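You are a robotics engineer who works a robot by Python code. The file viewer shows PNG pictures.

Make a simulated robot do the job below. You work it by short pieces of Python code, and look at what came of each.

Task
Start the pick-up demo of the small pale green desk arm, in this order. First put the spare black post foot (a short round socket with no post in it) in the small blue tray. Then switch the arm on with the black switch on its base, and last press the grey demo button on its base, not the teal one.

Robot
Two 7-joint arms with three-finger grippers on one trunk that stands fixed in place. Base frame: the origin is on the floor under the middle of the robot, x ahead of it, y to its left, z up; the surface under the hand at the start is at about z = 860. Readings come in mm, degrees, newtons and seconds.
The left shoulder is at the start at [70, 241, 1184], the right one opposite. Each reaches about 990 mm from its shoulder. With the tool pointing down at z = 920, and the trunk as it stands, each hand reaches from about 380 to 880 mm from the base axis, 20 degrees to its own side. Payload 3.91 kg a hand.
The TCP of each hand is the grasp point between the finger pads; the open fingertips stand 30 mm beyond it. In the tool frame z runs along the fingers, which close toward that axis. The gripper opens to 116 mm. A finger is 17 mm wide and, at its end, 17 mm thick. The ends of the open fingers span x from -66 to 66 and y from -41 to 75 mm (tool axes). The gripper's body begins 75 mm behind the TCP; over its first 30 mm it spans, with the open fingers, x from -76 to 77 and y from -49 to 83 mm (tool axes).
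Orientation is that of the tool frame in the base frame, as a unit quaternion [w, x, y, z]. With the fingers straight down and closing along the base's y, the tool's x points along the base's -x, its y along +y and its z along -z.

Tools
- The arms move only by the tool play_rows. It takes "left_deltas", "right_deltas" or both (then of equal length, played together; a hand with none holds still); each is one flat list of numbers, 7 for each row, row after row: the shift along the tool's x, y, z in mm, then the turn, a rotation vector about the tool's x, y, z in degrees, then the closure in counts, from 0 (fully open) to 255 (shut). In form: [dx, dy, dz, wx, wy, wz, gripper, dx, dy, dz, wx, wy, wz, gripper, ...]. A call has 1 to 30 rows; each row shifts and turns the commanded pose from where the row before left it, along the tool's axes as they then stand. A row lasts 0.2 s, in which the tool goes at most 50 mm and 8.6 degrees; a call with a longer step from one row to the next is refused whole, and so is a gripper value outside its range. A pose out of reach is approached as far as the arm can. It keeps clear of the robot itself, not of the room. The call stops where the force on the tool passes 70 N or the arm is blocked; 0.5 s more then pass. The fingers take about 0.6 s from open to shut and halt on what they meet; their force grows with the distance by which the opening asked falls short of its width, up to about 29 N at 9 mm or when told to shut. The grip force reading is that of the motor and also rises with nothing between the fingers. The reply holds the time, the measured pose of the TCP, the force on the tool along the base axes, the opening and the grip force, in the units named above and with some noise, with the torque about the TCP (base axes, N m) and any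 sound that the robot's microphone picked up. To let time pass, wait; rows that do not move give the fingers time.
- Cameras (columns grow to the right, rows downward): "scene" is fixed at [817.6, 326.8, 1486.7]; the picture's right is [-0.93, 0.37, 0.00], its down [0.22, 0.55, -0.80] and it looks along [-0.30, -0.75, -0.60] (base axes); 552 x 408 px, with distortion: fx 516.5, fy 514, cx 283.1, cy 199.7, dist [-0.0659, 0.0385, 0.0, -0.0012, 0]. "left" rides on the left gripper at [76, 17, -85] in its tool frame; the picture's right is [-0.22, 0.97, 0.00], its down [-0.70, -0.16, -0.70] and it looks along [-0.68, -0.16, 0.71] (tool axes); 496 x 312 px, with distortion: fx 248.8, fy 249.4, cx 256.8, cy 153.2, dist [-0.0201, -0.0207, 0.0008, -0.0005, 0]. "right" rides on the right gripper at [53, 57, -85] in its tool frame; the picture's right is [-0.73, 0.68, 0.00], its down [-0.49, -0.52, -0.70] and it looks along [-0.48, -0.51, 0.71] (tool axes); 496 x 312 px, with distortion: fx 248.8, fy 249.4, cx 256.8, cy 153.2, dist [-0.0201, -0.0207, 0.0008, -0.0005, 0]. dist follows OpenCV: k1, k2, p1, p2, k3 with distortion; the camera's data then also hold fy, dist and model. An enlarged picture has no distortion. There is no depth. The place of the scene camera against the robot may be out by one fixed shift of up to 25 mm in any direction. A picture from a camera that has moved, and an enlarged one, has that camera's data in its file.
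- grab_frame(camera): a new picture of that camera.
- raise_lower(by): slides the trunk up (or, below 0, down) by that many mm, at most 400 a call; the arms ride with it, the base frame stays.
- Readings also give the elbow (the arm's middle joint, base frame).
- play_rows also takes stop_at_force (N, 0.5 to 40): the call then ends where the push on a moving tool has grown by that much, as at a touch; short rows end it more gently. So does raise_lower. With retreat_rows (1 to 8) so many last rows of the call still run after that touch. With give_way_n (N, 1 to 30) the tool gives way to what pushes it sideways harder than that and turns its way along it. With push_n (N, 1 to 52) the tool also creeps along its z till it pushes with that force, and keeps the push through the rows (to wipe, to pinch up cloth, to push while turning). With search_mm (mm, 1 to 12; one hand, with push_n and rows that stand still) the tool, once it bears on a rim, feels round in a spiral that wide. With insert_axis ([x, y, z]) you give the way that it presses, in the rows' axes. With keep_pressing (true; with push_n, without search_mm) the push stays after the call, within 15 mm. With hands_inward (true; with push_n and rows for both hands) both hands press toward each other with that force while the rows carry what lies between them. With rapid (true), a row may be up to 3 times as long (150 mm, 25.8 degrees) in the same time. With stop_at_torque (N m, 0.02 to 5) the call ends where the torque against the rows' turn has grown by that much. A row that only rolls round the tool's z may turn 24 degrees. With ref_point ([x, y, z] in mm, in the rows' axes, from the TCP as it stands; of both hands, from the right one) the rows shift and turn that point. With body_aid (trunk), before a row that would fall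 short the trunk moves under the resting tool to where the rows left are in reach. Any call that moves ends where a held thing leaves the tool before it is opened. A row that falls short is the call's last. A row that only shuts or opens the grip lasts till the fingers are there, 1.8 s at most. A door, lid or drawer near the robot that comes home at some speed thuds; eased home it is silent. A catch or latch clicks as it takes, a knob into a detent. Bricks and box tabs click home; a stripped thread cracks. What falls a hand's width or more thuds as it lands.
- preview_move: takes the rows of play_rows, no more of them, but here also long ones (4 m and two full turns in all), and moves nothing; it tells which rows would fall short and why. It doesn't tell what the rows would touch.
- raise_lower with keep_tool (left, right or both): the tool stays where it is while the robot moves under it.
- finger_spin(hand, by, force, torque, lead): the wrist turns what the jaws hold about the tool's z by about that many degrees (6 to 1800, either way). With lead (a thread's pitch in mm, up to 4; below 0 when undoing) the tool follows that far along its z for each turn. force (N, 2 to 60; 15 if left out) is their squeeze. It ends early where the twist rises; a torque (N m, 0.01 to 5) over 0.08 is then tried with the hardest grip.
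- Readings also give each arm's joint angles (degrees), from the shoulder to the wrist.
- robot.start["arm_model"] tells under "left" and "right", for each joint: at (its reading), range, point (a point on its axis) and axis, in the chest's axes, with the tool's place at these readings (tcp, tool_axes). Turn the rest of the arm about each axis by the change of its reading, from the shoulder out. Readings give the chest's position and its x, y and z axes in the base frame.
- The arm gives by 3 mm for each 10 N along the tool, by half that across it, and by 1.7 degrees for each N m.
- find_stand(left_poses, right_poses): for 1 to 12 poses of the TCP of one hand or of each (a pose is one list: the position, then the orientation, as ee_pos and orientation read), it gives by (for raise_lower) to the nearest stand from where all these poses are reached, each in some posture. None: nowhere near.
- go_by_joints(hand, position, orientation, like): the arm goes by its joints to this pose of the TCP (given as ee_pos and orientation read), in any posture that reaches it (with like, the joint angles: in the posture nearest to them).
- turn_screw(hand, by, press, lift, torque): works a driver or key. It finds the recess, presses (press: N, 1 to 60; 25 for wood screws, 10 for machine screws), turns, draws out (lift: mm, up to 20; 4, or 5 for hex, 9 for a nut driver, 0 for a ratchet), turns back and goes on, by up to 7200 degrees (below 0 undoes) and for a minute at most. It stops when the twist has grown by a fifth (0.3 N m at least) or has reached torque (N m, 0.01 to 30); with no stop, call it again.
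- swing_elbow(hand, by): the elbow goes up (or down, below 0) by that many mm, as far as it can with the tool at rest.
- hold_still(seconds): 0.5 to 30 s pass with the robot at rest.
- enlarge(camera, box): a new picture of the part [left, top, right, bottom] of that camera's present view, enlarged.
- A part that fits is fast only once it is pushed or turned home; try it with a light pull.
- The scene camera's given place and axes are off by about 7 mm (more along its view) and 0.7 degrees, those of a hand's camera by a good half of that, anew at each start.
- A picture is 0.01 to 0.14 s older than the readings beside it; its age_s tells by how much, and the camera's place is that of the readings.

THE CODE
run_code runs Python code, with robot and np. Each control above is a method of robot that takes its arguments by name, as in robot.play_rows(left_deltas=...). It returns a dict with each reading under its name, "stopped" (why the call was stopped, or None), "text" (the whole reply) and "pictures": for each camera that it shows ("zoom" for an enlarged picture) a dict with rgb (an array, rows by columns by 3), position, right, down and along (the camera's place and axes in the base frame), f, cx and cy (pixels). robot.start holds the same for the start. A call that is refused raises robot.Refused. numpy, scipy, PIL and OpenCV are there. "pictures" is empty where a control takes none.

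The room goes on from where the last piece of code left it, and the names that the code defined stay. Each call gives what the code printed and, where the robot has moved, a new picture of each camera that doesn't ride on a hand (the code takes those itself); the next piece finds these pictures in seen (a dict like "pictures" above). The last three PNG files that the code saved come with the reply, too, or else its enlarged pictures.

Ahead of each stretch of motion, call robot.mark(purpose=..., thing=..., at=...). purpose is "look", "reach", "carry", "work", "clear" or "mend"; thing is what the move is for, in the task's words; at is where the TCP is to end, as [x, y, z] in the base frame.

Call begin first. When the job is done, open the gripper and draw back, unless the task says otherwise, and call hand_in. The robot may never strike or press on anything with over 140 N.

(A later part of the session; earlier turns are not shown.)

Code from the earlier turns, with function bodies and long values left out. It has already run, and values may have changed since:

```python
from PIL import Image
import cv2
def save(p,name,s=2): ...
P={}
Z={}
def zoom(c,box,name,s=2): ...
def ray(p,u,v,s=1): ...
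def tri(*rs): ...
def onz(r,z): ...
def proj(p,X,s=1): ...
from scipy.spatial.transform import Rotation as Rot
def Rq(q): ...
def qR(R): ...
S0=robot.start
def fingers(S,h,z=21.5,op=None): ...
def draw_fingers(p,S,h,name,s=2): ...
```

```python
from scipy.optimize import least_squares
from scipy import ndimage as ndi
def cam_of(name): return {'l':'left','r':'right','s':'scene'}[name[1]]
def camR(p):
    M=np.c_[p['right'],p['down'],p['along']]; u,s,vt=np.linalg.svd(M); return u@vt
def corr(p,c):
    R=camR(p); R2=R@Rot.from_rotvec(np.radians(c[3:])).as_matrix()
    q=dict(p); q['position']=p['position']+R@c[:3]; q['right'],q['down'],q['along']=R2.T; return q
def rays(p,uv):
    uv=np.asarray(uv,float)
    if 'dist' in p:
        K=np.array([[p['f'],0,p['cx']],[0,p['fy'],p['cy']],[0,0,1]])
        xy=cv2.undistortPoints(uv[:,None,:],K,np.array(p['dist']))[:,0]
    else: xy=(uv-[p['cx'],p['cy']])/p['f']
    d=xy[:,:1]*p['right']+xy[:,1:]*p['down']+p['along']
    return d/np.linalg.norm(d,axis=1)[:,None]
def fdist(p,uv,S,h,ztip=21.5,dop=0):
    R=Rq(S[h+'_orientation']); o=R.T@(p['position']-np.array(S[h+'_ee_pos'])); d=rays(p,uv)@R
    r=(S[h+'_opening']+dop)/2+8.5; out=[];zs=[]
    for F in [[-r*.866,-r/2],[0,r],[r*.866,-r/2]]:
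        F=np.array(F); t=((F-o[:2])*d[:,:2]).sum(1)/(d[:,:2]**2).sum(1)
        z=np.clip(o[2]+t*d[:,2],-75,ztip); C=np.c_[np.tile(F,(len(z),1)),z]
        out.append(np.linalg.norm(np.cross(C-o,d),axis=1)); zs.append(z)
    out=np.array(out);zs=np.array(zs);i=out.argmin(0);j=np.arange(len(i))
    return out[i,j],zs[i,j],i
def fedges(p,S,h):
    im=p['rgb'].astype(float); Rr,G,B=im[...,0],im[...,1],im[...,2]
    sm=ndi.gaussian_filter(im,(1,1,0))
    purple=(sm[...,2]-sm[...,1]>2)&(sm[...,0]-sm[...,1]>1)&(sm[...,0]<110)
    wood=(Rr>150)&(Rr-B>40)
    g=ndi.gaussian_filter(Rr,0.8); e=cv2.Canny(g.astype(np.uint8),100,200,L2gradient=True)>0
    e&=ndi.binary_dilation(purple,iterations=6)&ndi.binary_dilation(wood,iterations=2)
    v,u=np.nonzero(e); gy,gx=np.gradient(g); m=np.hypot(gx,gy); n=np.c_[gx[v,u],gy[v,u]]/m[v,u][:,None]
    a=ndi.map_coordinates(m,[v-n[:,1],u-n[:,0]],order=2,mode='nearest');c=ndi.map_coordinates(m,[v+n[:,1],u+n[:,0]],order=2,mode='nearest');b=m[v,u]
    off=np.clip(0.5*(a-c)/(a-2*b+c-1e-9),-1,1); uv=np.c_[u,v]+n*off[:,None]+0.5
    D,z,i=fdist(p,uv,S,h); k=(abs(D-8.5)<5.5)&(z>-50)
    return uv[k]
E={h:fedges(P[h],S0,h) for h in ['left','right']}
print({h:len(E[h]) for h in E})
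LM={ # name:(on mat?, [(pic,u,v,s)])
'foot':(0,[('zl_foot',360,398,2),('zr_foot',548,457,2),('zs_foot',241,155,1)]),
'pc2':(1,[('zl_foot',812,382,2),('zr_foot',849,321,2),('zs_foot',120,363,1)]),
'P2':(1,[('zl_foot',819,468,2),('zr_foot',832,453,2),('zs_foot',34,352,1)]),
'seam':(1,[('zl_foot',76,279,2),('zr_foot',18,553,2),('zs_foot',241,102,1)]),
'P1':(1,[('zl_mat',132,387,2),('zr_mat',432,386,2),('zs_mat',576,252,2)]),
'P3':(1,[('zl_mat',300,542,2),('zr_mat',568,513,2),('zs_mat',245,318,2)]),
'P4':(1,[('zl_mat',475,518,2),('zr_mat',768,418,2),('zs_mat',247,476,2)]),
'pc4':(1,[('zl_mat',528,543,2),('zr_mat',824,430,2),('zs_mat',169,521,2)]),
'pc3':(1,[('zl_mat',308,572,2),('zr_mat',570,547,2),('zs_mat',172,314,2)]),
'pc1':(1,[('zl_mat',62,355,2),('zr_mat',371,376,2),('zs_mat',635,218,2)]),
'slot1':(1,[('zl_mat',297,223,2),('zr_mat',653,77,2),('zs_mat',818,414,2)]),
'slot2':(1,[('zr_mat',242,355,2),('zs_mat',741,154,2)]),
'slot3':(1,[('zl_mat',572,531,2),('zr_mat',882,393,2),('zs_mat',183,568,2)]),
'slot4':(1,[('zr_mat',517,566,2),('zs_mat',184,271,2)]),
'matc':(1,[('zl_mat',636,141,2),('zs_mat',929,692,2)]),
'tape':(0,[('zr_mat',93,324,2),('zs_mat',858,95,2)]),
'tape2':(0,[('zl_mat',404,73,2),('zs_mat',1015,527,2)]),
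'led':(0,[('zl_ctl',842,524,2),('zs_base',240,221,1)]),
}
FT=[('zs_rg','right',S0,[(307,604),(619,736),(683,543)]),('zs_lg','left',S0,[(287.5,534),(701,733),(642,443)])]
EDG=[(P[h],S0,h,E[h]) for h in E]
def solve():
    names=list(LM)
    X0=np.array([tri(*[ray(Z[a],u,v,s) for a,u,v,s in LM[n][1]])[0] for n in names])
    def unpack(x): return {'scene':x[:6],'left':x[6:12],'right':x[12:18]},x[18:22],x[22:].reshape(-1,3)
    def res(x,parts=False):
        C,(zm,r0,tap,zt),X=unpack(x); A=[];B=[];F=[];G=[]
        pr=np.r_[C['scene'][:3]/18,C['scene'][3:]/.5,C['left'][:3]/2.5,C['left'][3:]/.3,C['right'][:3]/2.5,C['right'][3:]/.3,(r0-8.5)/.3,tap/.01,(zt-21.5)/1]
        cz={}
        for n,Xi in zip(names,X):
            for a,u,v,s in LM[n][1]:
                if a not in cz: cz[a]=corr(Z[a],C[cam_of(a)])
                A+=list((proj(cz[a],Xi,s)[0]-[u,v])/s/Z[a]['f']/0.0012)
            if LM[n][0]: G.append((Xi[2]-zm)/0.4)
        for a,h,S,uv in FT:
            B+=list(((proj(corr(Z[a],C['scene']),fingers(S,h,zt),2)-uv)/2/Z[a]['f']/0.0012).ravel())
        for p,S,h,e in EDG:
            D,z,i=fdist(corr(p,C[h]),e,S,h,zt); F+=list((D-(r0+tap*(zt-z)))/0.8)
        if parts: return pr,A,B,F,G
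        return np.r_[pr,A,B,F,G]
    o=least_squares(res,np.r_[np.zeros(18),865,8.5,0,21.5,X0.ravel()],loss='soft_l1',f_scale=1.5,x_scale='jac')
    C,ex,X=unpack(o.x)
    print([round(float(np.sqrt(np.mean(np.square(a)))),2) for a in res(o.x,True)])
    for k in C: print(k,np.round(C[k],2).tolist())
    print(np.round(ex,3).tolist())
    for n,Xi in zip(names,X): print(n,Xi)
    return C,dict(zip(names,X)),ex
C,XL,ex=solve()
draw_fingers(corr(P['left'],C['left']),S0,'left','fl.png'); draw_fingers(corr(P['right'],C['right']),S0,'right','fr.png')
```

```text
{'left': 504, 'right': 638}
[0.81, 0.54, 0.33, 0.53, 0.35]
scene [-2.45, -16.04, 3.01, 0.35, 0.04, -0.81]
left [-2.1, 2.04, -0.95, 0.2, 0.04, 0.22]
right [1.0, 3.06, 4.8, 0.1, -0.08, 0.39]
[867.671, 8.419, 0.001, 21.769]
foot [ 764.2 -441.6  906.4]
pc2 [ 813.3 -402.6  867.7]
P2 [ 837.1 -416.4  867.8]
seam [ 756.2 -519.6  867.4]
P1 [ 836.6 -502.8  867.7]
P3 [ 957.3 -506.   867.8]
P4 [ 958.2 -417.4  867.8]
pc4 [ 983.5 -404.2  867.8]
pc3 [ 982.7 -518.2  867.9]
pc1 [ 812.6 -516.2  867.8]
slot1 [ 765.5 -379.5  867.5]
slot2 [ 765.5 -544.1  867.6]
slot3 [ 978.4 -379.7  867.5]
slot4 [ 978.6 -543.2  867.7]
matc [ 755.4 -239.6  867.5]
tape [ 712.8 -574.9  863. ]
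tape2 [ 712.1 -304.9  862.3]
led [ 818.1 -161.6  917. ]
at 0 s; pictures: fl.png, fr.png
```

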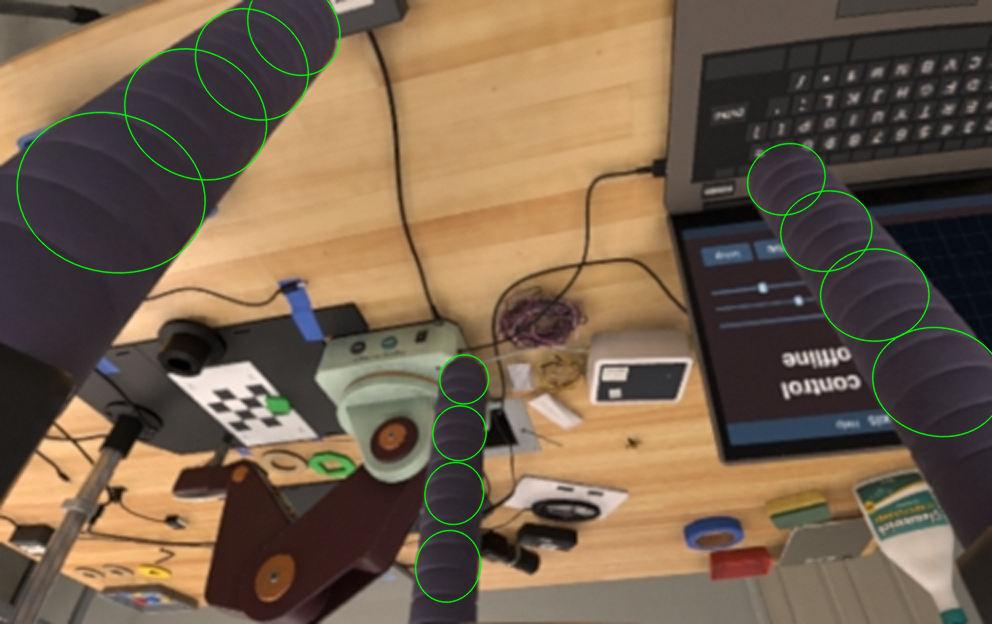

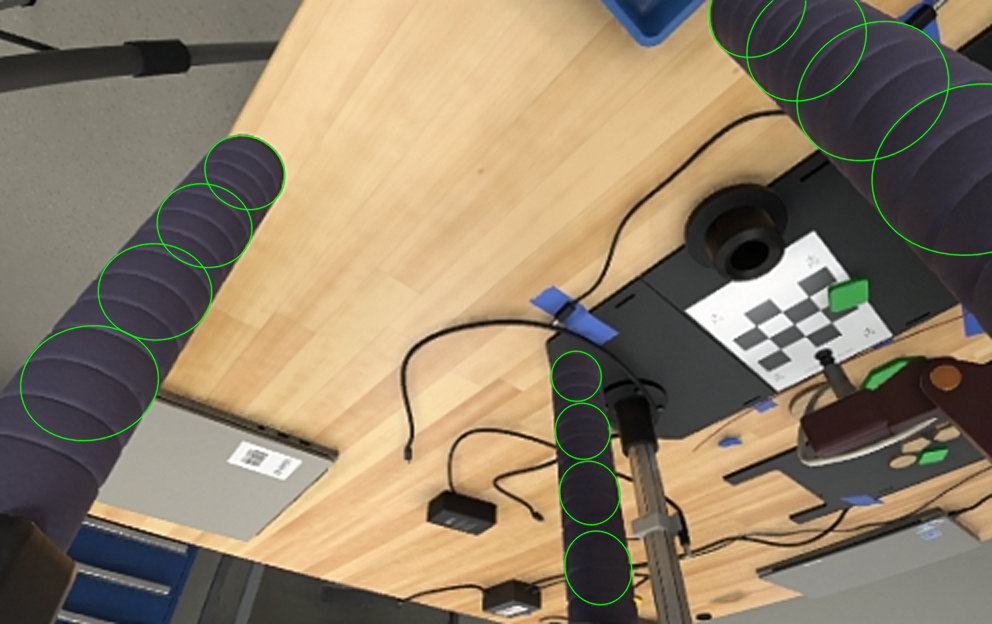

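```python
def cz(a): return corr(Z[a],C[cam_of(a)])
def R_(a,u,v,s=2): return ray(cz(a),u,v,s)
def onx(r,x):
    o,d=r; return o+d*(x-o[0])/d[0]
print('socket',onz(R_('zs_foot',165,172,1),903),onz(R_('zs_foot',319,153,1),903))
print('flange',onz(R_('zs_foot',138,250,1),875),onz(R_('zs_foot',370,222,1),875))
print('tray corner',tri(R_('zr_tray',490,239),R_('zs_tray',158,222)),tri(R_('zr_tray',485,302),R_('zs_tray',133,214)))
for z in [890,895]:
    T=np.array([onz(R_('zs_tray',u,v),z) for u,v in [(158,222),(652,114),(903,515),(368,645)]]); print(T,T.mean(0))
print('tray bottom',onz(R_('zs_tray',385,769),862),onz(R_('zs_tray',880,645),862))
print('switch top',tri(R_('zl_ctl',733,284),R_('zs_base',315,213,1)),tri(R_('zl_ctl',651,295),R_('zs_base',310,195,1)))
print('sw bottom',tri(R_('zl_ctl',752,210),R_('zs_base',311,243,1)))
print('corner',tri(R_('zl_ctl',868,402),R_('zs_base',300,243,1)))
print('plug',tri(R_('zl_ctl',890,177),R_('zs_base',314,286,1)))
for x in [794,797,800]:
    print(x,'demo',onx(R_('zl_ctl',181,356),x),'home',onx(R_('zl_ctl',438,314),x),'I',onx(R_('zl_ctl',694,268),x),'O',onx(R_('zl_ctl',707,228),x))
Pc={k:corr(P[k],C[k]) for k in P}
print('wrist pivot',tri(ray(Pc['left'],240,472,2),ray(Pc['right'],946,377,2)))
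print('elbow pivot',tri(ray(Pc['left'],275,578,2),R_('zs_mat',462,45)))
print('cup',tri(R_('zl_mat',252,542),R_('zr_mat',670,470)))
print('post foot',onz(R_('zr_mat',262,565),875))
def circles(a,name,items):
    p=cz(a); im=cv2.resize(p['rgb'],None,fx=2,fy=2,interpolation=cv2.INTER_CUBIC); t=np.linspace(0,2*np.pi,80)
    for (x,y,z,r) in items:
        uv=proj(p,np.c_[x+r*np.cos(t),y+r*np.sin(t),z+0*t],2); cv2.polylines(im,[np.round(uv*16).astype(np.int32)],True,(0,255,0),1,cv2.LINE_AA,4)
    Image.fromarray(im).save(name)
it=[(764.2,-441.6,903,25),(764.2,-441.6,875,25),(764.2,-441.6,875,38),(764.2,-441.6,867.5,38)]
circles('zr_foot','c1.png',it);circles('zs_foot','c2.png',it)
```

```text
socket [ 788.1 -445.   903. ] [ 741.8 -437.7  903. ]
flange [ 800.6 -444.9  875. ] [ 729.8 -432.9  875. ]
tray corner (array([ 606.3, -405.1,  891.6]), array([0., 0.])) (array([ 609.9, -408.4,  892. ]), array([0.1, 0.1]))
[[ 605.8 -407.1  890. ]
 [ 515.1 -405.5  890. ]
 [ 516.2 -293.9  890. ]
 [ 607.  -295.5  890. ]] [ 561.  -350.5  890. ]
[[ 607.5 -401.1  895. ]
 [ 517.6 -399.6  895. ]
 [ 518.7 -288.9  895. ]
 [ 608.7 -290.5  895. ]] [ 563.1 -345.   895. ]
tray bottom [ 604.4 -295.7  862. ] [ 518.8 -294.2  862. ]
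switch top (array([ 790.5, -168.8,  899.4]), array([0.5, 0.5])) (array([ 790.7, -179.5,  898.3]), array([0., 0.]))
sw bottom (array([ 794.1, -169.4,  882.7]), array([0., 0.]))
corner (array([ 799.4, -150.5,  912.2]), array([2.3, 2.3]))
plug (array([ 796.7, -152.2,  878.5]), array([0.3, 0.3]))
794 demo [ 794.  -246.7  892.3] home [ 794.  -210.9  892.3] I [ 794.  -176.   891.5] O [ 794.  -175.2  884.7]
797 demo [ 797.  -248.8  889.3] home [ 797.  -212.7  889.3] I [ 797.  -177.6  888.5] O [ 797.  -176.7  881.7]
800 demo [ 800.  -251.   886.4] home [ 800.  -214.5  886.3] I [ 800.  -179.1  885.6] O [ 800.  -178.3  878.6]
wrist pivot (array([ 856. , -391. ,  988.4]), array([0.6, 0.6]))
elbow pivot (array([ 847.7, -301.6, 1101.4]), array([0.2, 0.2]))
cup (array([ 875.9, -448.4,  924.2]), array([0.2, 0.2]))
post foot [ 875.6 -621.5  875. ]
at 0 s; pictures: c1.png, c2.png
```

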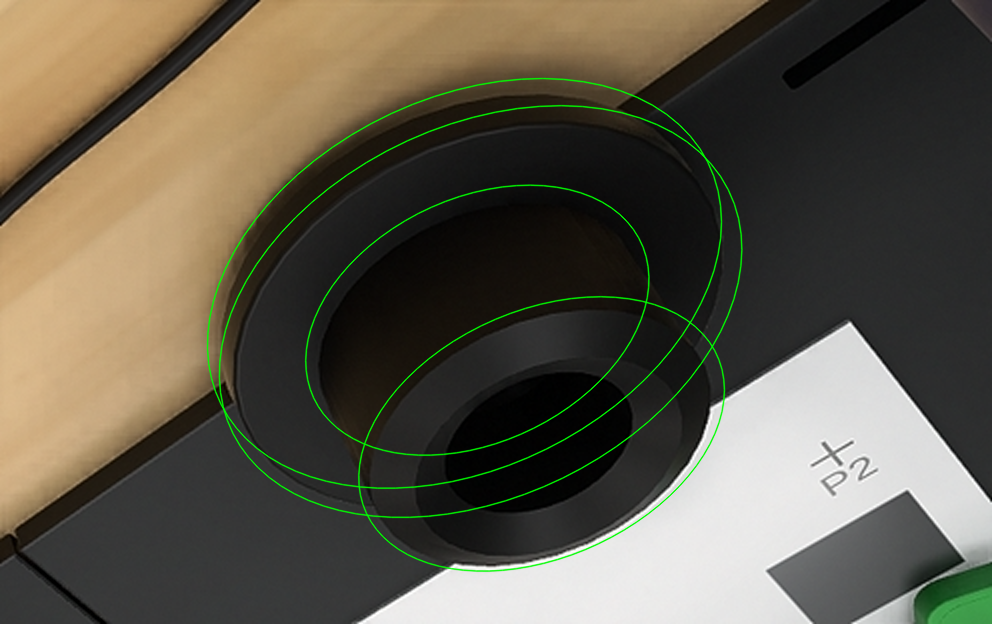

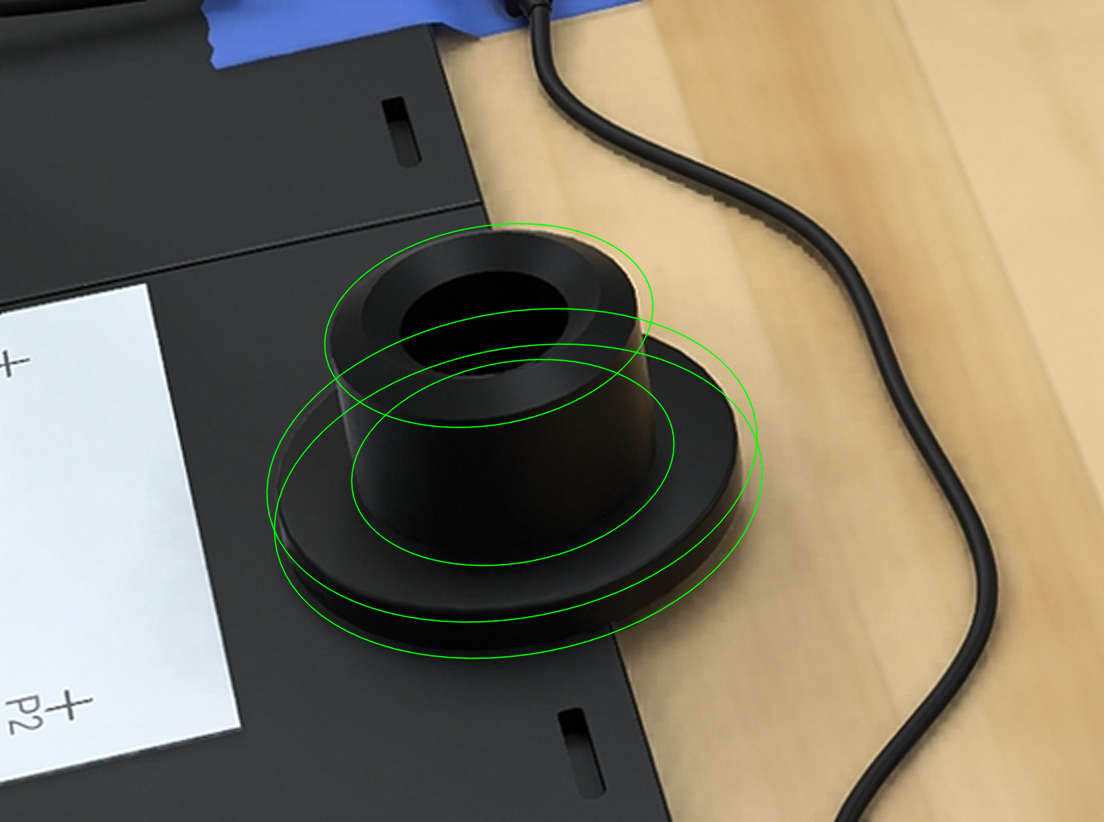

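```python
from scipy.spatial.transform import Slerp
RD=np.diag([-1.,1,-1])
def Rz(a): return Rot.from_euler('z',a,degrees=True).as_matrix()
def Ry(a): return Rot.from_euler('y',a,degrees=True).as_matrix()
def bez(Ps,t):
    Ps=[np.array(p,float) for p in Ps]
    while len(Ps)>1: Ps=[a+(b-a)*t for a,b in zip(Ps,Ps[1:])]
    return Ps[0]
def ease(n,a=0.25):
    t=(np.arange(n)+.5)/n; v=np.minimum(1,np.minimum(t,1-t)/a); return np.cumsum(v)/v.sum()
def seg(Ps,R0,R1,g0,g1,n,rot=(0,1),gr=(0,1)):
    ts=np.linspace(0,1,300); Q=np.array([bez(Ps,t) for t in ts]); L=np.r_[0,np.cumsum(np.linalg.norm(np.diff(Q,axis=0),axis=1))]+ts*1e-6
    sl=Slerp([0,1],Rot.from_matrix([R0,R1])); out=[]
    i0,i1=round(rot[0]*n),round(rot[1]*n); rs=np.r_[np.zeros(i0),ease(i1-i0,.15),np.ones(n-i1)]
    for i,s in enumerate(ease(n)):
        t=np.interp(s*L[-1],L,ts); g=np.clip(((i+1)/n-gr[0])/(gr[1]-gr[0]),0,1)
        out.append((bez(Ps,t),sl(min(1,rs[i])).as_matrix(),g0+(g1-g0)*g))
    return out
def rows(p,R,way):
    o=[]
    for p1,R1,g in way:
        o+=list(R.T@(p1-p))+list(np.degrees(Rot.from_matrix(R.T@R1).as_rotvec()))+[int(round(g))]; p,R=p1,R1
    return [float(x) for x in o]
def pose(S,h='right'): return np.array(S[h+'_ee_pos'],float),Rq(S[h+'_orientation'])
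def show(S):
    print('stopped',S['stopped']); print('\n'.join(l for l in S['text'].split('\n') if not l.startswith(('left_','chest','trunk'))))
p,R=pose(S0)
G=np.array([765,-441.5,909.]); RG=Rz(80)@RD
way=seg([p,[690,-445,1060],[765,-441.5,1030],[765,-441.5,990],G],R,RG,0,85,16,rot=(0,.75),gr=(0,.6))
r1=rows(p,R,way); print(np.array(r1).reshape(-1,7)); print(np.array([w[0] for w in way]))
print(robot.preview_move(right_deltas=r1)['text'])
RS=Ry(-40)@Rz(30)@RD
print(RS)
print(robot.find_stand(right_poses=[list(G)+qR(RG),[562,-348,906]+qR(Rz(60)@RD),[770,-174,905]+qR(RS),[770,-248,900]+qR(RS)])['text'])
```

```text
[[ -3.2   0.1   0.6   0.    0.   -2.2   9. ]
 [ -9.7  -0.1   1.8   0.    0.   -6.5  18. ]
 [-16.   -2.    3.1   0.    0.   -7.8  27. ]
 [-21.8  -5.7   4.7   0.    0.   -7.8  35. ]
 [-23.7  -9.8   6.1   0.    0.   -7.8  44. ]
 [-21.9 -12.8   7.1   0.    0.   -7.8  53. ]
 [-19.7 -15.4   8.4   0.    0.   -7.8  62. ]
 [-16.9 -17.3  10.5   0.    0.   -7.8  71. ]
 [-13.4 -18.1  13.6   0.    0.   -7.8  80. ]
 [ -9.1 -16.5  18.2   0.    0.   -7.8  85. ]
 [ -4.4 -11.5  23.1   0.    0.   -6.5  85. ]
 [ -1.4  -5.4  25.7   0.    0.   -2.2  85. ]
 [ -0.3  -1.5  23.    0.    0.    0.   85. ]
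 [ -0.1  -0.2  16.5   0.    0.    0.   85. ]
 [ -0.   -0.    9.9   0.    0.    0.   85. ]
 [ -0.   -0.    3.3   0.    0.    0.   85. ]]
[[ 555.5 -449.1 1083.9]
 [ 565.2 -448.8 1082.1]
 [ 581.4 -448.3 1079. ]
 [ 603.9 -447.6 1074.3]
 [ 629.5 -446.7 1068.2]
 [ 654.9 -445.8 1061.1]
 [ 679.8 -444.9 1052.7]
 [ 703.9 -444.  1042.2]
 [ 726.4 -443.1 1028.6]
 [ 745.2 -442.4 1010.4]
 [ 757.6 -441.8  987.3]
 [ 763.2 -441.6  961.6]
 [ 764.7 -441.5  938.6]
 [ 765.  -441.5  922.2]
 [ 765.  -441.5  912.3]
 [ 765.  -441.5  909. ]]
every row is in reach
[[-0.7 -0.4  0.6]
 [-0.5  0.9  0. ]
 [-0.6 -0.3 -0.8]]
by: None
at 0 s; pictures: scene
```

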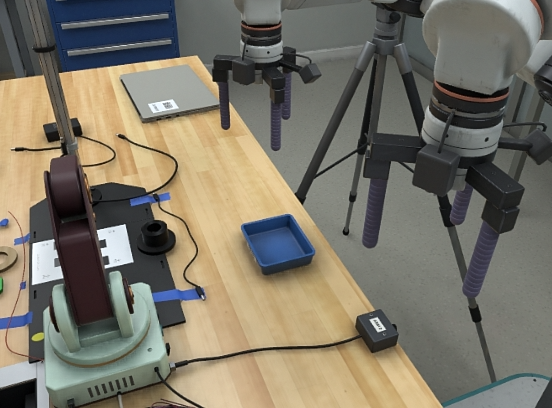

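```python
for nm,ps in [('G',list(G)+qR(RG)),('tray60',[562,-348,906]+qR(Rz(60)@RD)),('tray80',[562,-348,906]+qR(Rz(80)@RD)),('sw',[770,-174,905]+qR(RS)),('demo',[770,-248,900]+qR(RS))]:
    print(nm,robot.find_stand(right_poses=[[float(x) for x in ps]])['text'])
for tilt in [30,40,50]:
  for yaw in [0,15]:
    for roll in [30,150,-90]:
        Rx=Rz(yaw)@Ry(-tilt)@Rz(roll)@RD; Rl=Rz(-yaw)@Ry(-tilt)@Rz(roll)@RD
        print(tilt,yaw,roll,'R',[robot.find_stand(right_poses=[[770,y,905]+[float(x) for x in qR(Rx)]])['text'] for y in (-174,-248)],'L',[robot.find_stand(left_poses=[[770,y,905]+[float(x) for x in qR(Rl)]])['text'] for y in (-174,-248)])
```

```text
G by: None
tray60 by: 0.0
tray80 by: 0.0
sw by: 0.0
demo by: 0.0
30 0 30 R ['by: 0.0', 'by: 0.0'] L ['by: 0.0', 'by: None']
30 0 150 R ['by: 0.0', 'by: 0.0'] L ['by: 0.0', 'by: None']
30 0 -90 R ['by: 0.0', 'by: 0.0'] L ['by: 0.0', 'by: None']
30 15 30 R ['by: 0.0', 'by: 0.0'] L ['by: 0.0', 'by: None']
30 15 150 R ['by: 0.0', 'by: 0.0'] L ['by: 0.0', 'by: None']
30 15 -90 R ['by: 0.0', 'by: 0.0'] L ['by: 0.0', 'by: None']
40 0 30 R ['by: 0.0', 'by: 0.0'] L ['by: 0.0', 'by: None']
40 0 150 R ['by: 0.0', 'by: 0.0'] L ['by: -100.0', 'by: None']
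40 0 -90 R ['by: 0.0', 'by: 0.0'] L ['by: -100.0', 'by: None']
40 15 30 R ['by: 0.0', 'by: 0.0'] L ['by: -100.0', 'by: None']
40 15 150 R ['by: 0.0', 'by: 0.0'] L ['by: -100.0', 'by: -100.0']
40 15 -90 R ['by: 0.0', 'by: 0.0'] L ['by: -100.0', 'by: -100.0']
50 0 30 R ['by: 0.0', 'by: 0.0'] L ['by: 0.0', 'by: -100.0']
50 0 150 R ['by: 0.0', 'by: 0.0'] L ['by: -100.0', 'by: -100.0']
50 0 -90 R ['by: 0.0', 'by: 0.0'] L ['by: -100.0', 'by: -100.0']
50 15 30 R ['by: 0.0', 'by: 0.0'] L ['by: -100.0', 'by: 0.0']
50 15 150 R ['by: 0.0', 'by: 0.0'] L ['by: -100.0', 'by: -100.0']
50 15 -90 R ['by: 0.0', 'by: 0.0'] L ['by: -100.0', 'by: -100.0']
at 0 s; pictures: scene
```

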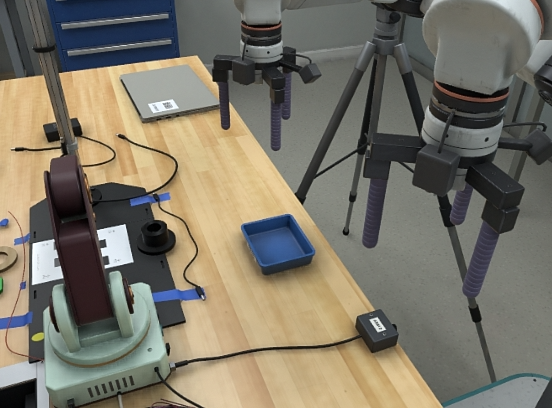

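```python
robot.mark(purpose='reach',thing='spare black post foot',at=[float(x) for x in G])
S1=robot.play_rows(right_deltas=r1); show(S1)
print(S1['pictures'].keys())
p1=robot.grab_frame(camera='right')['pictures']['right']; Z['zr_g']=p1
it=[(765,-441.5,903,23.5),(765,-441.5,875.5,36)]
circles('zr_g','c1.png',it)
zoom('scene',[70,120,240,280],'zs_g')
```

```text
stopped None
t: 4.3
right_ee_pos: [761.3, -442.7, 910.2]
right_orientation: [0.001, -0.642, 0.766, 0.0]
right_ft_force: [0.5, -0.1, -0.2]
right_ft_torque: [0.03, 0.0, -0.05]
right_opening: 76.9
right_gripper_force: 0.1
right_joint angles: [98.3, 39.6, 62.6, 50.1, 81.8, 92.3, 79.4]
right_elbow: [372.2, -456.7, 1212.3]
right joints allow a turn about the tool's z of: [90.0, -250.0]
dict_keys([])
zs_g (411, 552, 3) 1305.9 602.4 204.4
at 4 s; pictures: scene, c1.png, zs_g.png
```

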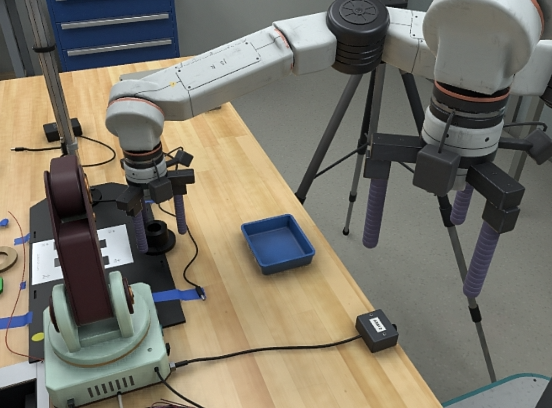

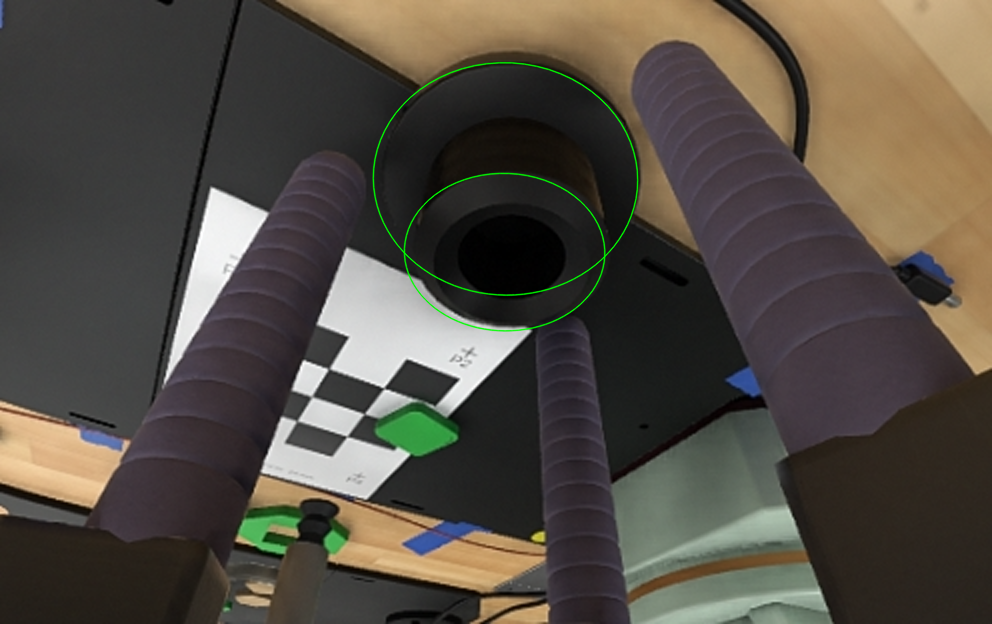

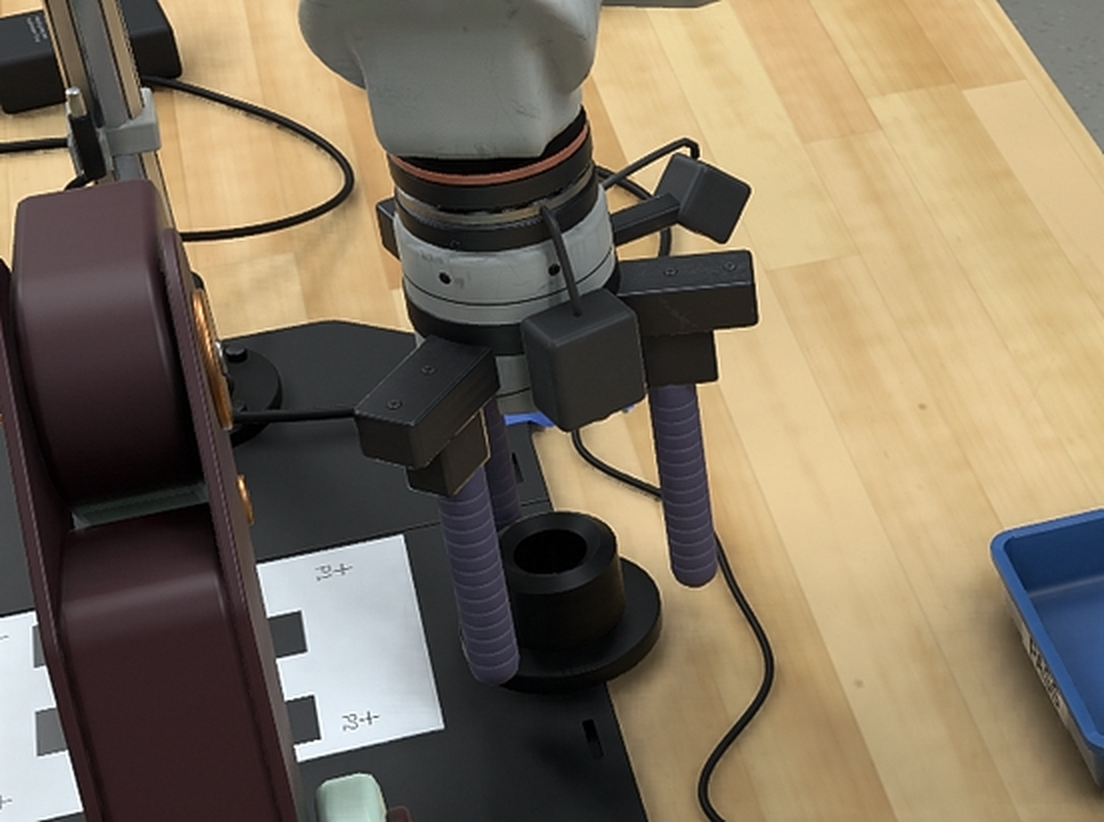

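```python
print(S1['text'])
r=robot.grab_frame(camera='right'); print(r.keys()); print(r['text']); print(r['pictures']['right']['position'],p1['position'])
zoom('right',[95,70,345,260],'zr_g2')
```

```text
t: 4.3
left_ee_pos: [514.1, -8.9, 1157.8]
left_orientation: [0.0, 0.0, 1.0, 0.001]
left_ft_force: [-0.1, 0.3, 1.1]
left_ft_torque: [-0.03, 0.02, -0.02]
left_opening: 115.6
left_gripper_force: 0.1
left_joint angles: [162.6, -4.1, 32.1, 99.2, 14.5, -75.2, 55.8]
left_elbow: [205.0, 194.9, 1528.6]
right_ee_pos: [761.3, -442.7, 910.2]
right_orientation: [0.001, -0.642, 0.766, 0.0]
right_ft_force: [0.5, -0.1, -0.2]
right_ft_torque: [0.03, 0.0, -0.05]
right_opening: 76.9
right_gripper_force: 0.1
right_joint angles: [98.3, 39.6, 62.6, 50.1, 81.8, 92.3, 79.4]
right_elbow: [372.2, -456.7, 1212.3]
right joints allow a turn about the tool's z of: [90.0, -250.0]
trunk travel left (down, up): [-721.0, 119.0]
chest position: [4.8, -2.5, 1182.9]
chest axes: [[1.0, 0.0, -0.0041], [0.0, 1.0, 0.0018], [0.0041, -0.0018, 1.0]]
dict_keys(['stopped', 'text', 'taken', 'pictures'])
taken
[ 696.7 -483.9  995.7] [ 696.7 -483.9  995.7]
zr_g2 (312, 496, 3) 401.5 309.3 136.4
at 4 s; pictures: zr_g2.png
```

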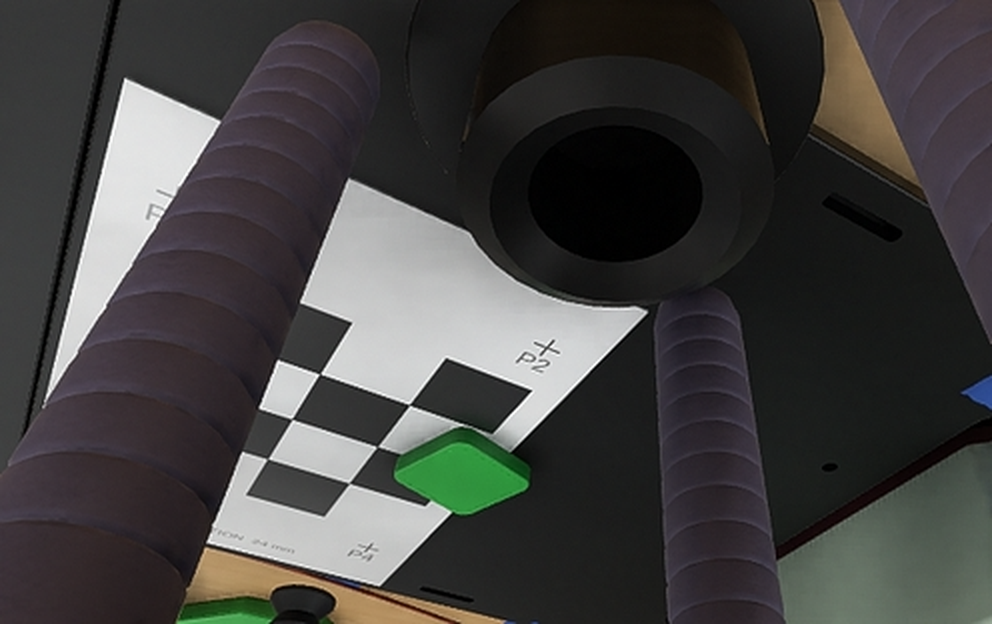

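```python
LM['foot'][1].append(('zr_g2',614,208,2))
LM['pc1'][1].append(('zr_g2',124,78,2))
LM['pc2'][1].append(('zr_g2',648,310,2))
LM['P2'][1].append(('zr_g2',546,348,2))
LM['P4'][1].append(('zr_g2',368,548,2))
LM['pc4'][1].append(('zr_g2',381,585,2))
LM['slot1'][1].append(('zr_g2',862,217,2))
LM['slot3'][1].append(('zr_g2',447,595,2))
FT.append(('zs_g','right',S1,[(494,659),(694,563),None]))
print(proj(cz('zs_g'),fingers(S1,'right'),2))
FT[-1][3][2]=tuple(proj(cz('zs_g'),fingers(S1,'right'),2)[2]+(np.array(FT[-1][3][:2])-proj(cz('zs_g'),fingers(S1,'right'),2)[:2]).mean(0))
C,XL,ex=solve()
```

```text
[[495.9 659.9]
 [696.5 563.5]
 [500.5 516.6]]
[0.94, 0.6, 0.38, 0.54, 0.52]
scene [-3.81, -14.18, 3.7, 0.46, 0.17, -1.08]
left [-2.28, 1.74, -0.4, 0.32, 0.1, 0.19]
right [0.68, 3.77, 4.64, 0.43, 0.03, 0.3]
[866.798, 8.352, 0.002, 21.723]
foot [ 763.7 -440.6  905.1]
pc2 [ 811.9 -400.9  866.9]
P2 [ 836.  -414.5  867.1]
seam [ 755.4 -518.1  866.5]
P1 [ 835.5 -501.   866.8]
P3 [ 955.6 -503.8  866.9]
P4 [ 956.3 -415.1  867. ]
pc4 [ 980.8 -401.5  866.9]
pc3 [ 980.9 -515.8  866.9]
pc1 [ 811.8 -514.1  867. ]
slot1 [ 764.9 -378.4  866.4]
slot2 [ 764.5 -542.5  866.7]
slot3 [ 976.5 -377.7  866.5]
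slot4 [ 976.7 -540.8  866.8]
matc [ 754.3 -238.7  866.7]
tape [ 711.7 -573.3  862.6]
tape2 [ 710.9 -303.4  862.1]
led [ 816.9 -160.7  916.2]
at 4 s; pictures: none, as the robot has not moved
```

```python
p,R=pose(S1); G=np.array([764.1,-440.7,909.])
robot.mark(purpose='reach',thing='spare black post foot',at=[float(x) for x in G])
way=[(p+(G-p)*.5,R,108),(G,R,130),(G,R,150),(G,R,180),(G,R,180)]
S2=robot.play_rows(right_deltas=rows(p,R,way)); show(S2)
save(robot.grab_frame(camera='right')['pictures']['right'],'r.png')
```

```text
stopped None
t: 6.0
right_ee_pos: [764.6, -439.3, 909.4]
right_orientation: [0.0, -0.642, 0.767, 0.002]
right_ft_force: [0.3, 0.5, 1.4]
right_mean force: [0.1, -0.12, 0.23]
right_ft_torque: [-0.05, -0.12, 0.01]
right_opening: 45.0
right_gripper_force: 28.8
right_joint angles: [97.8, 38.7, 62.7, 48.7, 82.2, 92.5, 78.8]
right_elbow: [375.5, -449.2, 1211.5]
right joints allow a turn about the tool's z of: [90.0, -250.0]
at 6 s; pictures: scene, r.png
```

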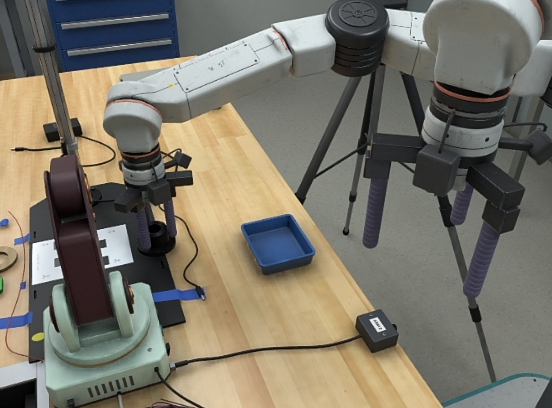

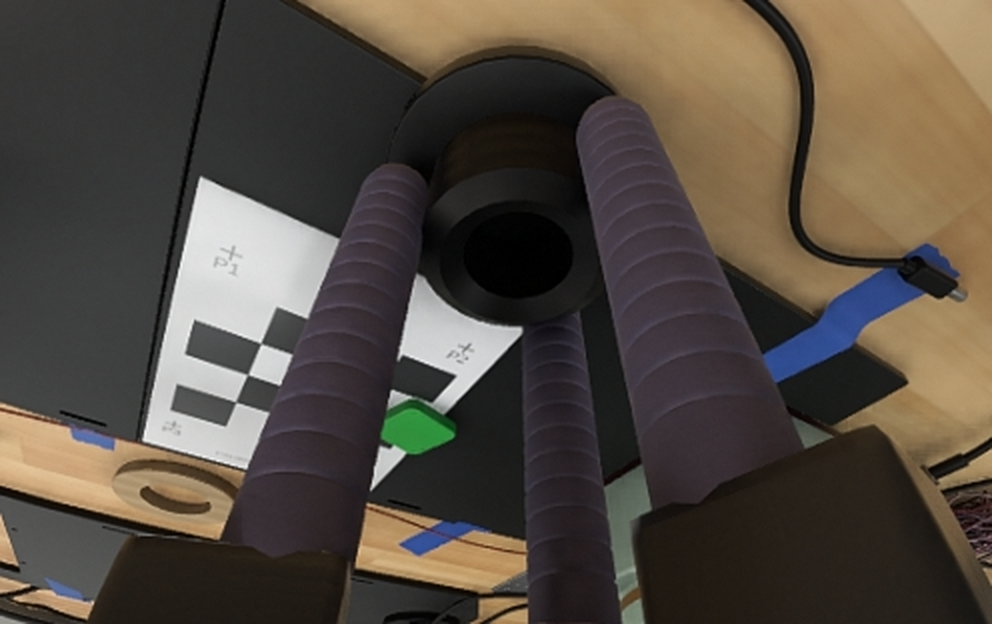

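```python
zr=tri(R_('zr_tray',490,239),R_('zs_tray',158,222)); print(zr)
T=np.array([onz(R_('zs_tray',u,v),zr[0][2]) for u,v in [(158,222),(652,114),(903,515),(368,645)]]); TC=T.mean(0); print(T,TC)
p,R=pose(S2); RT=Rz(60)@RD; A=np.array([TC[0],TC[1],940.])
way=seg([p,p+[0,0,75],p+[-20,8,85],A+[30,-12,50],A+[0,0,45],A],R,RT,180,180,16,rot=(.3,.9))
print(np.array([w[0] for w in way]))
rr=rows(p,R,way); pv=robot.preview_move(right_deltas=rr)['text']; print(pv)
if 'every row' in pv:
    robot.mark(purpose='carry',thing='spare black post foot',at=[float(TC[0]),float(TC[1]),906.])
    S3=robot.play_rows(right_deltas=rr); show(S3)
    Z['zr_t']=robot.grab_frame(camera='right')['pictures']['right']; save(Z['zr_t'],'r.png')
    zoom('scene',[215,170,345,285],'zs_t')
```

```text
(array([ 605.4, -404.2,  891.8]), array([0.1, 0.1]))
[[ 605.5 -404.3  891.8]
 [ 515.  -403.4  891.8]
 [ 516.  -292.2  891.8]
 [ 606.6 -293.2  891.8]] [ 560.8 -348.3  891.8]
[[ 764.6 -439.3  912.4]
 [ 764.3 -439.2  921.5]
 [ 762.6 -438.5  936.6]
 [ 755.1 -435.2  956. ]
 [ 738.1 -427.6  971.3]
 [ 717.3 -418.2  979.4]
 [ 695.5 -408.4  983.5]
 [ 673.4 -398.5  985.4]
 [ 651.3 -388.5  985.6]
 [ 629.2 -378.5  984.4]
 [ 607.2 -368.7  981.4]
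 [ 585.7 -359.1  975.5]
 [ 568.9 -351.8  965. ]
 [ 562.  -348.8  952. ]
 [ 560.8 -348.3  943. ]
 [ 560.8 -348.3  940. ]]
every row is in reach
stopped None
t: 9.8
right_ee_pos: [560.6, -348.5, 939.8]
right_orientation: [0.002, -0.5, 0.866, -0.002]
right_ft_force: [0.1, 0.5, -1.4]
right_ft_torque: [0.0, 0.01, -0.01]
right_opening: 45.0
right_gripper_force: 28.4
right_joint angles: [113.8, 65.4, 59.2, 108.5, 67.9, 93.7, 131.8]
right_elbow: [243.0, -566.2, 1243.3]
right joints allow a turn about the tool's z of: [40.0, -300.0]
zs_t (411, 552, 3) 1831.2 286.8 105.9
at 10 s; pictures: scene, r.png, zs_t.png
```

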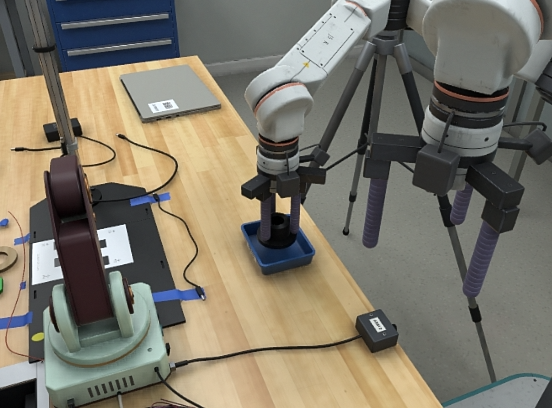

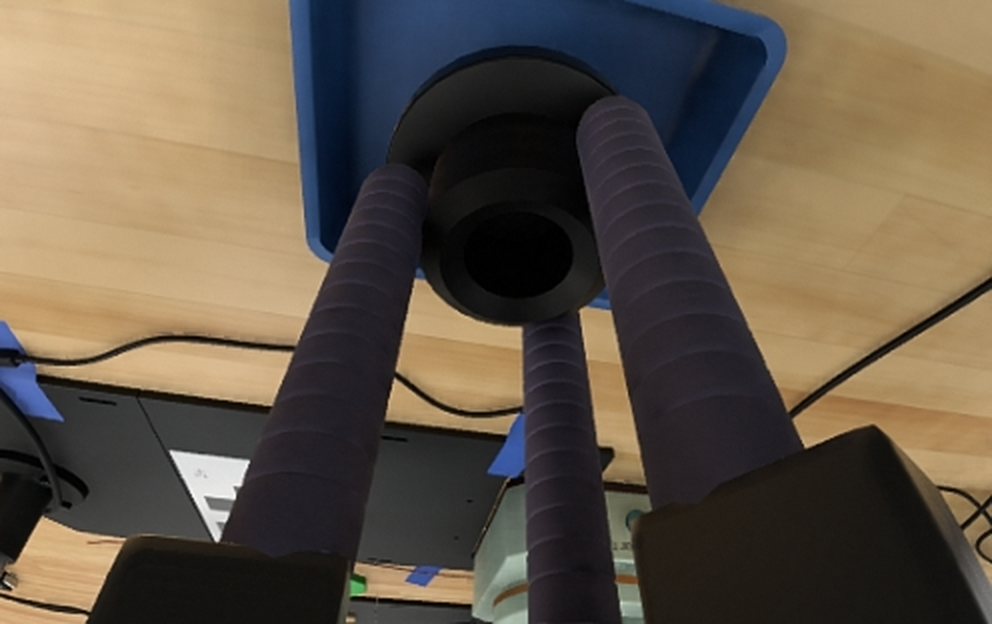

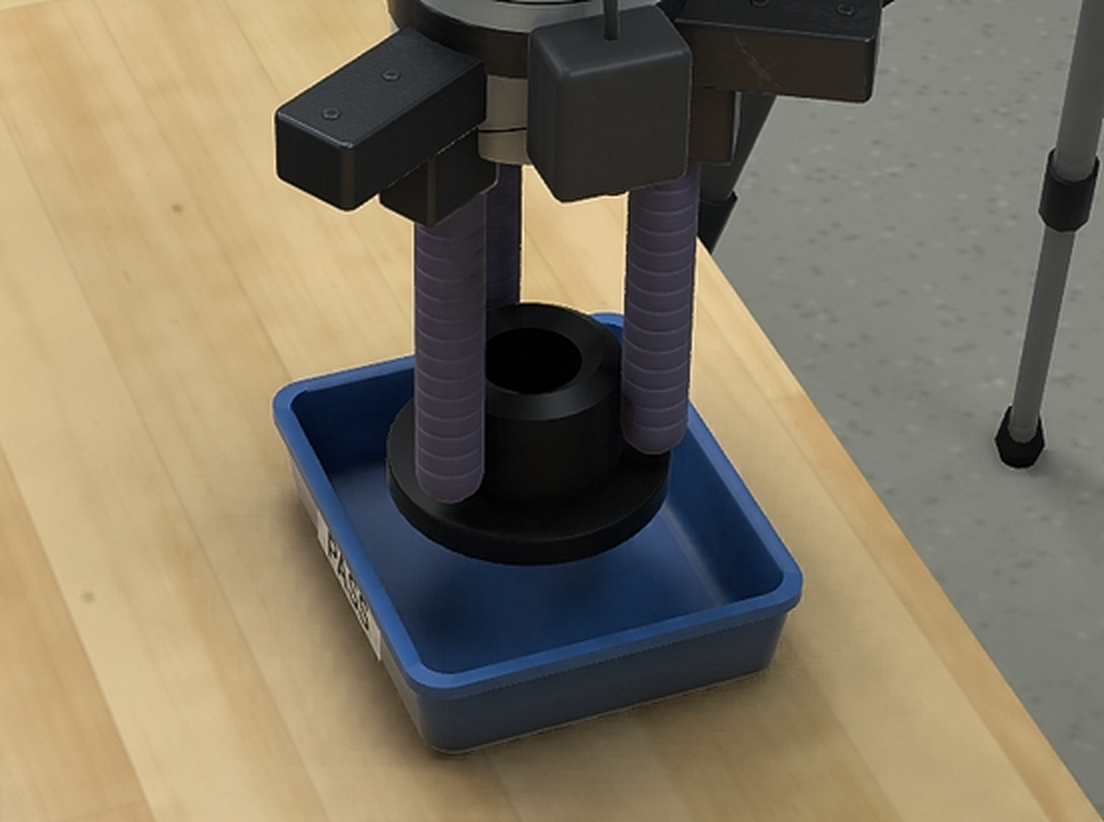

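```python
a=onz(R_('zr_t',766,42),891.8); b=onz(R_('zr_t',323,245),891.8); print(a,b,(a+b)/2)
p,R=pose(S3)
if np.linalg.norm(((a+b)/2-p)[:2])<4:
    way=[(p+[0,0,-d],R,180) for d in [5,10,15,20,25,28,30,32,34,36,38,40]]
    S4=robot.play_rows(right_deltas=rows(p,R,way),stop_at_force=3); show(S4)
    zoom('scene',[215,170,345,285],'zs_t')
```

```text
[ 512.6 -292.8  891.8] [ 602.3 -402.4  891.8] [ 557.4 -347.6  891.8]
stopped stopped in row 10 (right hand): the force on the tool changed by as much as was asked; the commanded pose now lies on the row's line, as far along as the tool got
t: 12.3
right_ee_pos: [560.4, -348.2, 906.0]
right_orientation: [0.002, -0.5, 0.866, -0.002]
right_ft_force: [0.2, -0.1, -0.9]
right_ft_torque: [-0.05, 0.01, 0.03]
right_opening: 45.0
right_gripper_force: 28.5
right_joint angles: [110.5, 65.1, 58.5, 107.9, 67.4, 89.5, 133.7]
right_elbow: [245.6, -565.0, 1233.7]
right joints allow a turn about the tool's z of: [40.0, -310.0]
stopped in row 10 (right hand): the force on the tool changed by as much as was asked; the commanded pose now lies on the row's line, as far along as the tool got
zs_t (411, 552, 3) 1831.2 286.8 105.9
at 12 s; pictures: scene, zs_t.png
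```

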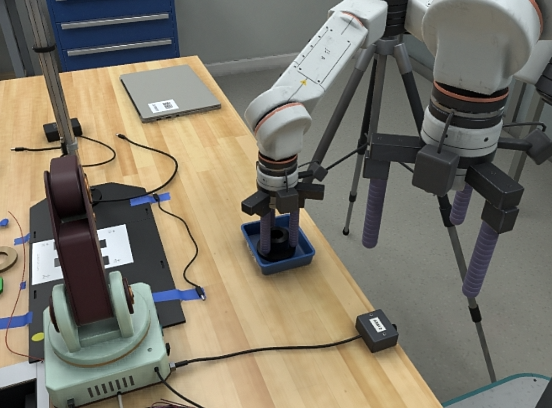

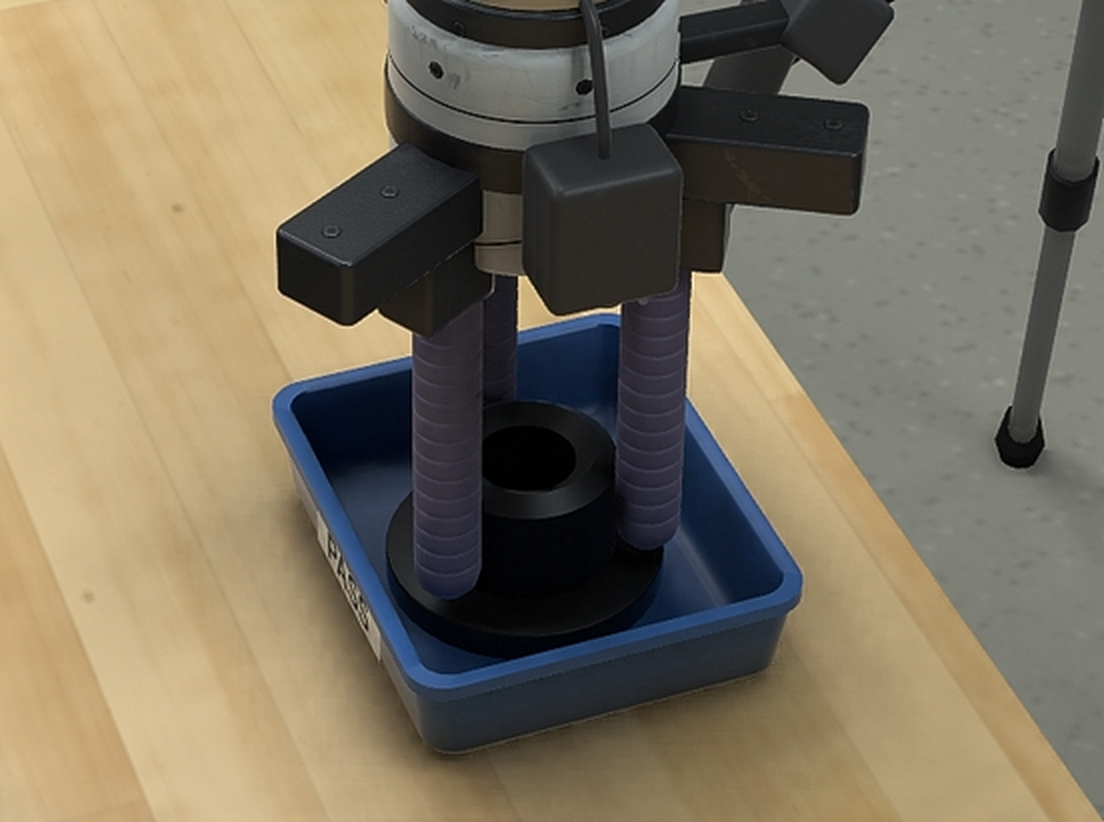

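```python
RS=Rz(15)@Ry(-38)@Rz(30)@RD
rc=9.8; TIP=np.array([-rc*.866,-rc/2,21.5])
W=np.array([730,-207,937.])-RS@TIP
p,R=pose(S4); U=p+[0,0,42]
w1=[(p,R,150),(p,R,132),(p+[0,0,2],R,132),(p+[0,0,10],R,132),(p+[0,0,24],R,132),(U,R,132)]
def seg2(Ps,R0,R1,g0,g1,n,rot=(0,1),gr=(0,1)):
    # like seg, but enters at speed
    w=seg(Ps,R0,R1,g0,g1,n,rot,gr)
    ts=np.linspace(0,1,300); Q=np.array([bez(Ps,t) for t in ts]); L=np.r_[0,np.cumsum(np.linalg.norm(np.diff(Q,axis=0),axis=1))]
    t=(np.arange(n)+.5)/n; v=np.minimum(1,(1-t)/.3); s=np.cumsum(v)/v.sum()
    return [(bez(Ps,np.interp(si*L[-1],L,ts)),x[1],x[2]) for si,x in zip(s,w)]
w2=seg2([U,U+[0,0,45],W+[-70,-50,45],W],R,RS,132,255,13,rot=(.08,1),gr=(.1,.7))
rr=rows(p,R,w1+w2); print(np.array([np.r_[w[0],w[2]] for w in w2]))
pv=robot.preview_move(right_deltas=rr)['text']; print(pv)
if 'every row' in pv:
    robot.mark(purpose='clear',thing='spare black post foot',at=[float(x) for x in U])
    S5=robot.play_rows(right_deltas=rr[:7*len(w1)]); show(S5)
    if S5['stopped'] is None:
        robot.mark(purpose='reach',thing='black switch on the base',at=[float(x) for x in np.array([775,-173,895.])-RS@TIP])
        S6=robot.play_rows(right_deltas=rr[7*len(w1):]); show(S6); print(W)
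        Z['zr_w']=robot.grab_frame(camera='right')['pictures']['right']; draw_fingers(cz('zr_w'),S6,'right','r.png')
        print(proj(cz('zr_w'),[[790,-173,890],[794,-247,890]]))
        zoom('scene',[130,200,345,390],'zs_w')
```

```text
[[ 565.9 -342.3  965.9  132. ]
 [ 578.  -329.7  975.7  143. ]
 [ 591.8 -315.8  980.2  158.8]
 [ 606.2 -301.7  981.7  174.6]
 [ 620.7 -287.7  981.1  190.3]
 [ 635.4 -274.   978.9  206.1]
 [ 650.1 -260.7  975.3  221.9]
 [ 664.9 -247.8  970.5  237.7]
 [ 679.6 -235.5  964.4  253.4]
 [ 692.9 -225.   957.8  255. ]
 [ 702.3 -217.9  952.5  255. ]
 [ 707.9 -213.8  949.1  255. ]
 [ 709.8 -212.4  947.9  255. ]]
every row is in reach
stopped None
t: 14.4
right_ee_pos: [558.4, -350.9, 951.2]
right_orientation: [0.001, -0.501, 0.866, -0.002]
right_ft_force: [1.2, 0.2, 0.0]
right_ft_torque: [0.02, 0.02, -0.03]
right_opening: 54.9
right_gripper_force: 0.0
right_joint angles: [115.2, 65.8, 59.0, 108.7, 68.2, 95.0, 130.8]
right_elbow: [236.6, -567.4, 1244.4]
right joints allow a turn about the tool's z of: [40.0, -300.0]
stopped None
t: 17.6
right_ee_pos: [710.2, -213.9, 947.9]
right_orientation: [0.321, -0.362, 0.874, -0.045]
right_ft_force: [-0.3, -0.4, -0.2]
right_ft_torque: [-0.02, -0.06, -0.01]
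right_opening: 9.0
right_gripper_force: 28.6
right_joint angles: [76.1, 55.5, 99.1, 106.9, 37.3, 70.9, 172.9]
right_elbow: [300.3, -530.8, 1133.7]
right joints allow a turn about the tool's z of: [30.0, -360.0]
[ 709.8 -212.4  947.9]
[[289.5  84.1]
 [199.1 101. ]]
zs_w (411, 552, 3) 1097.6 373.9 -0.8
at 18 s; pictures: scene, r.png, zs_w.png
```

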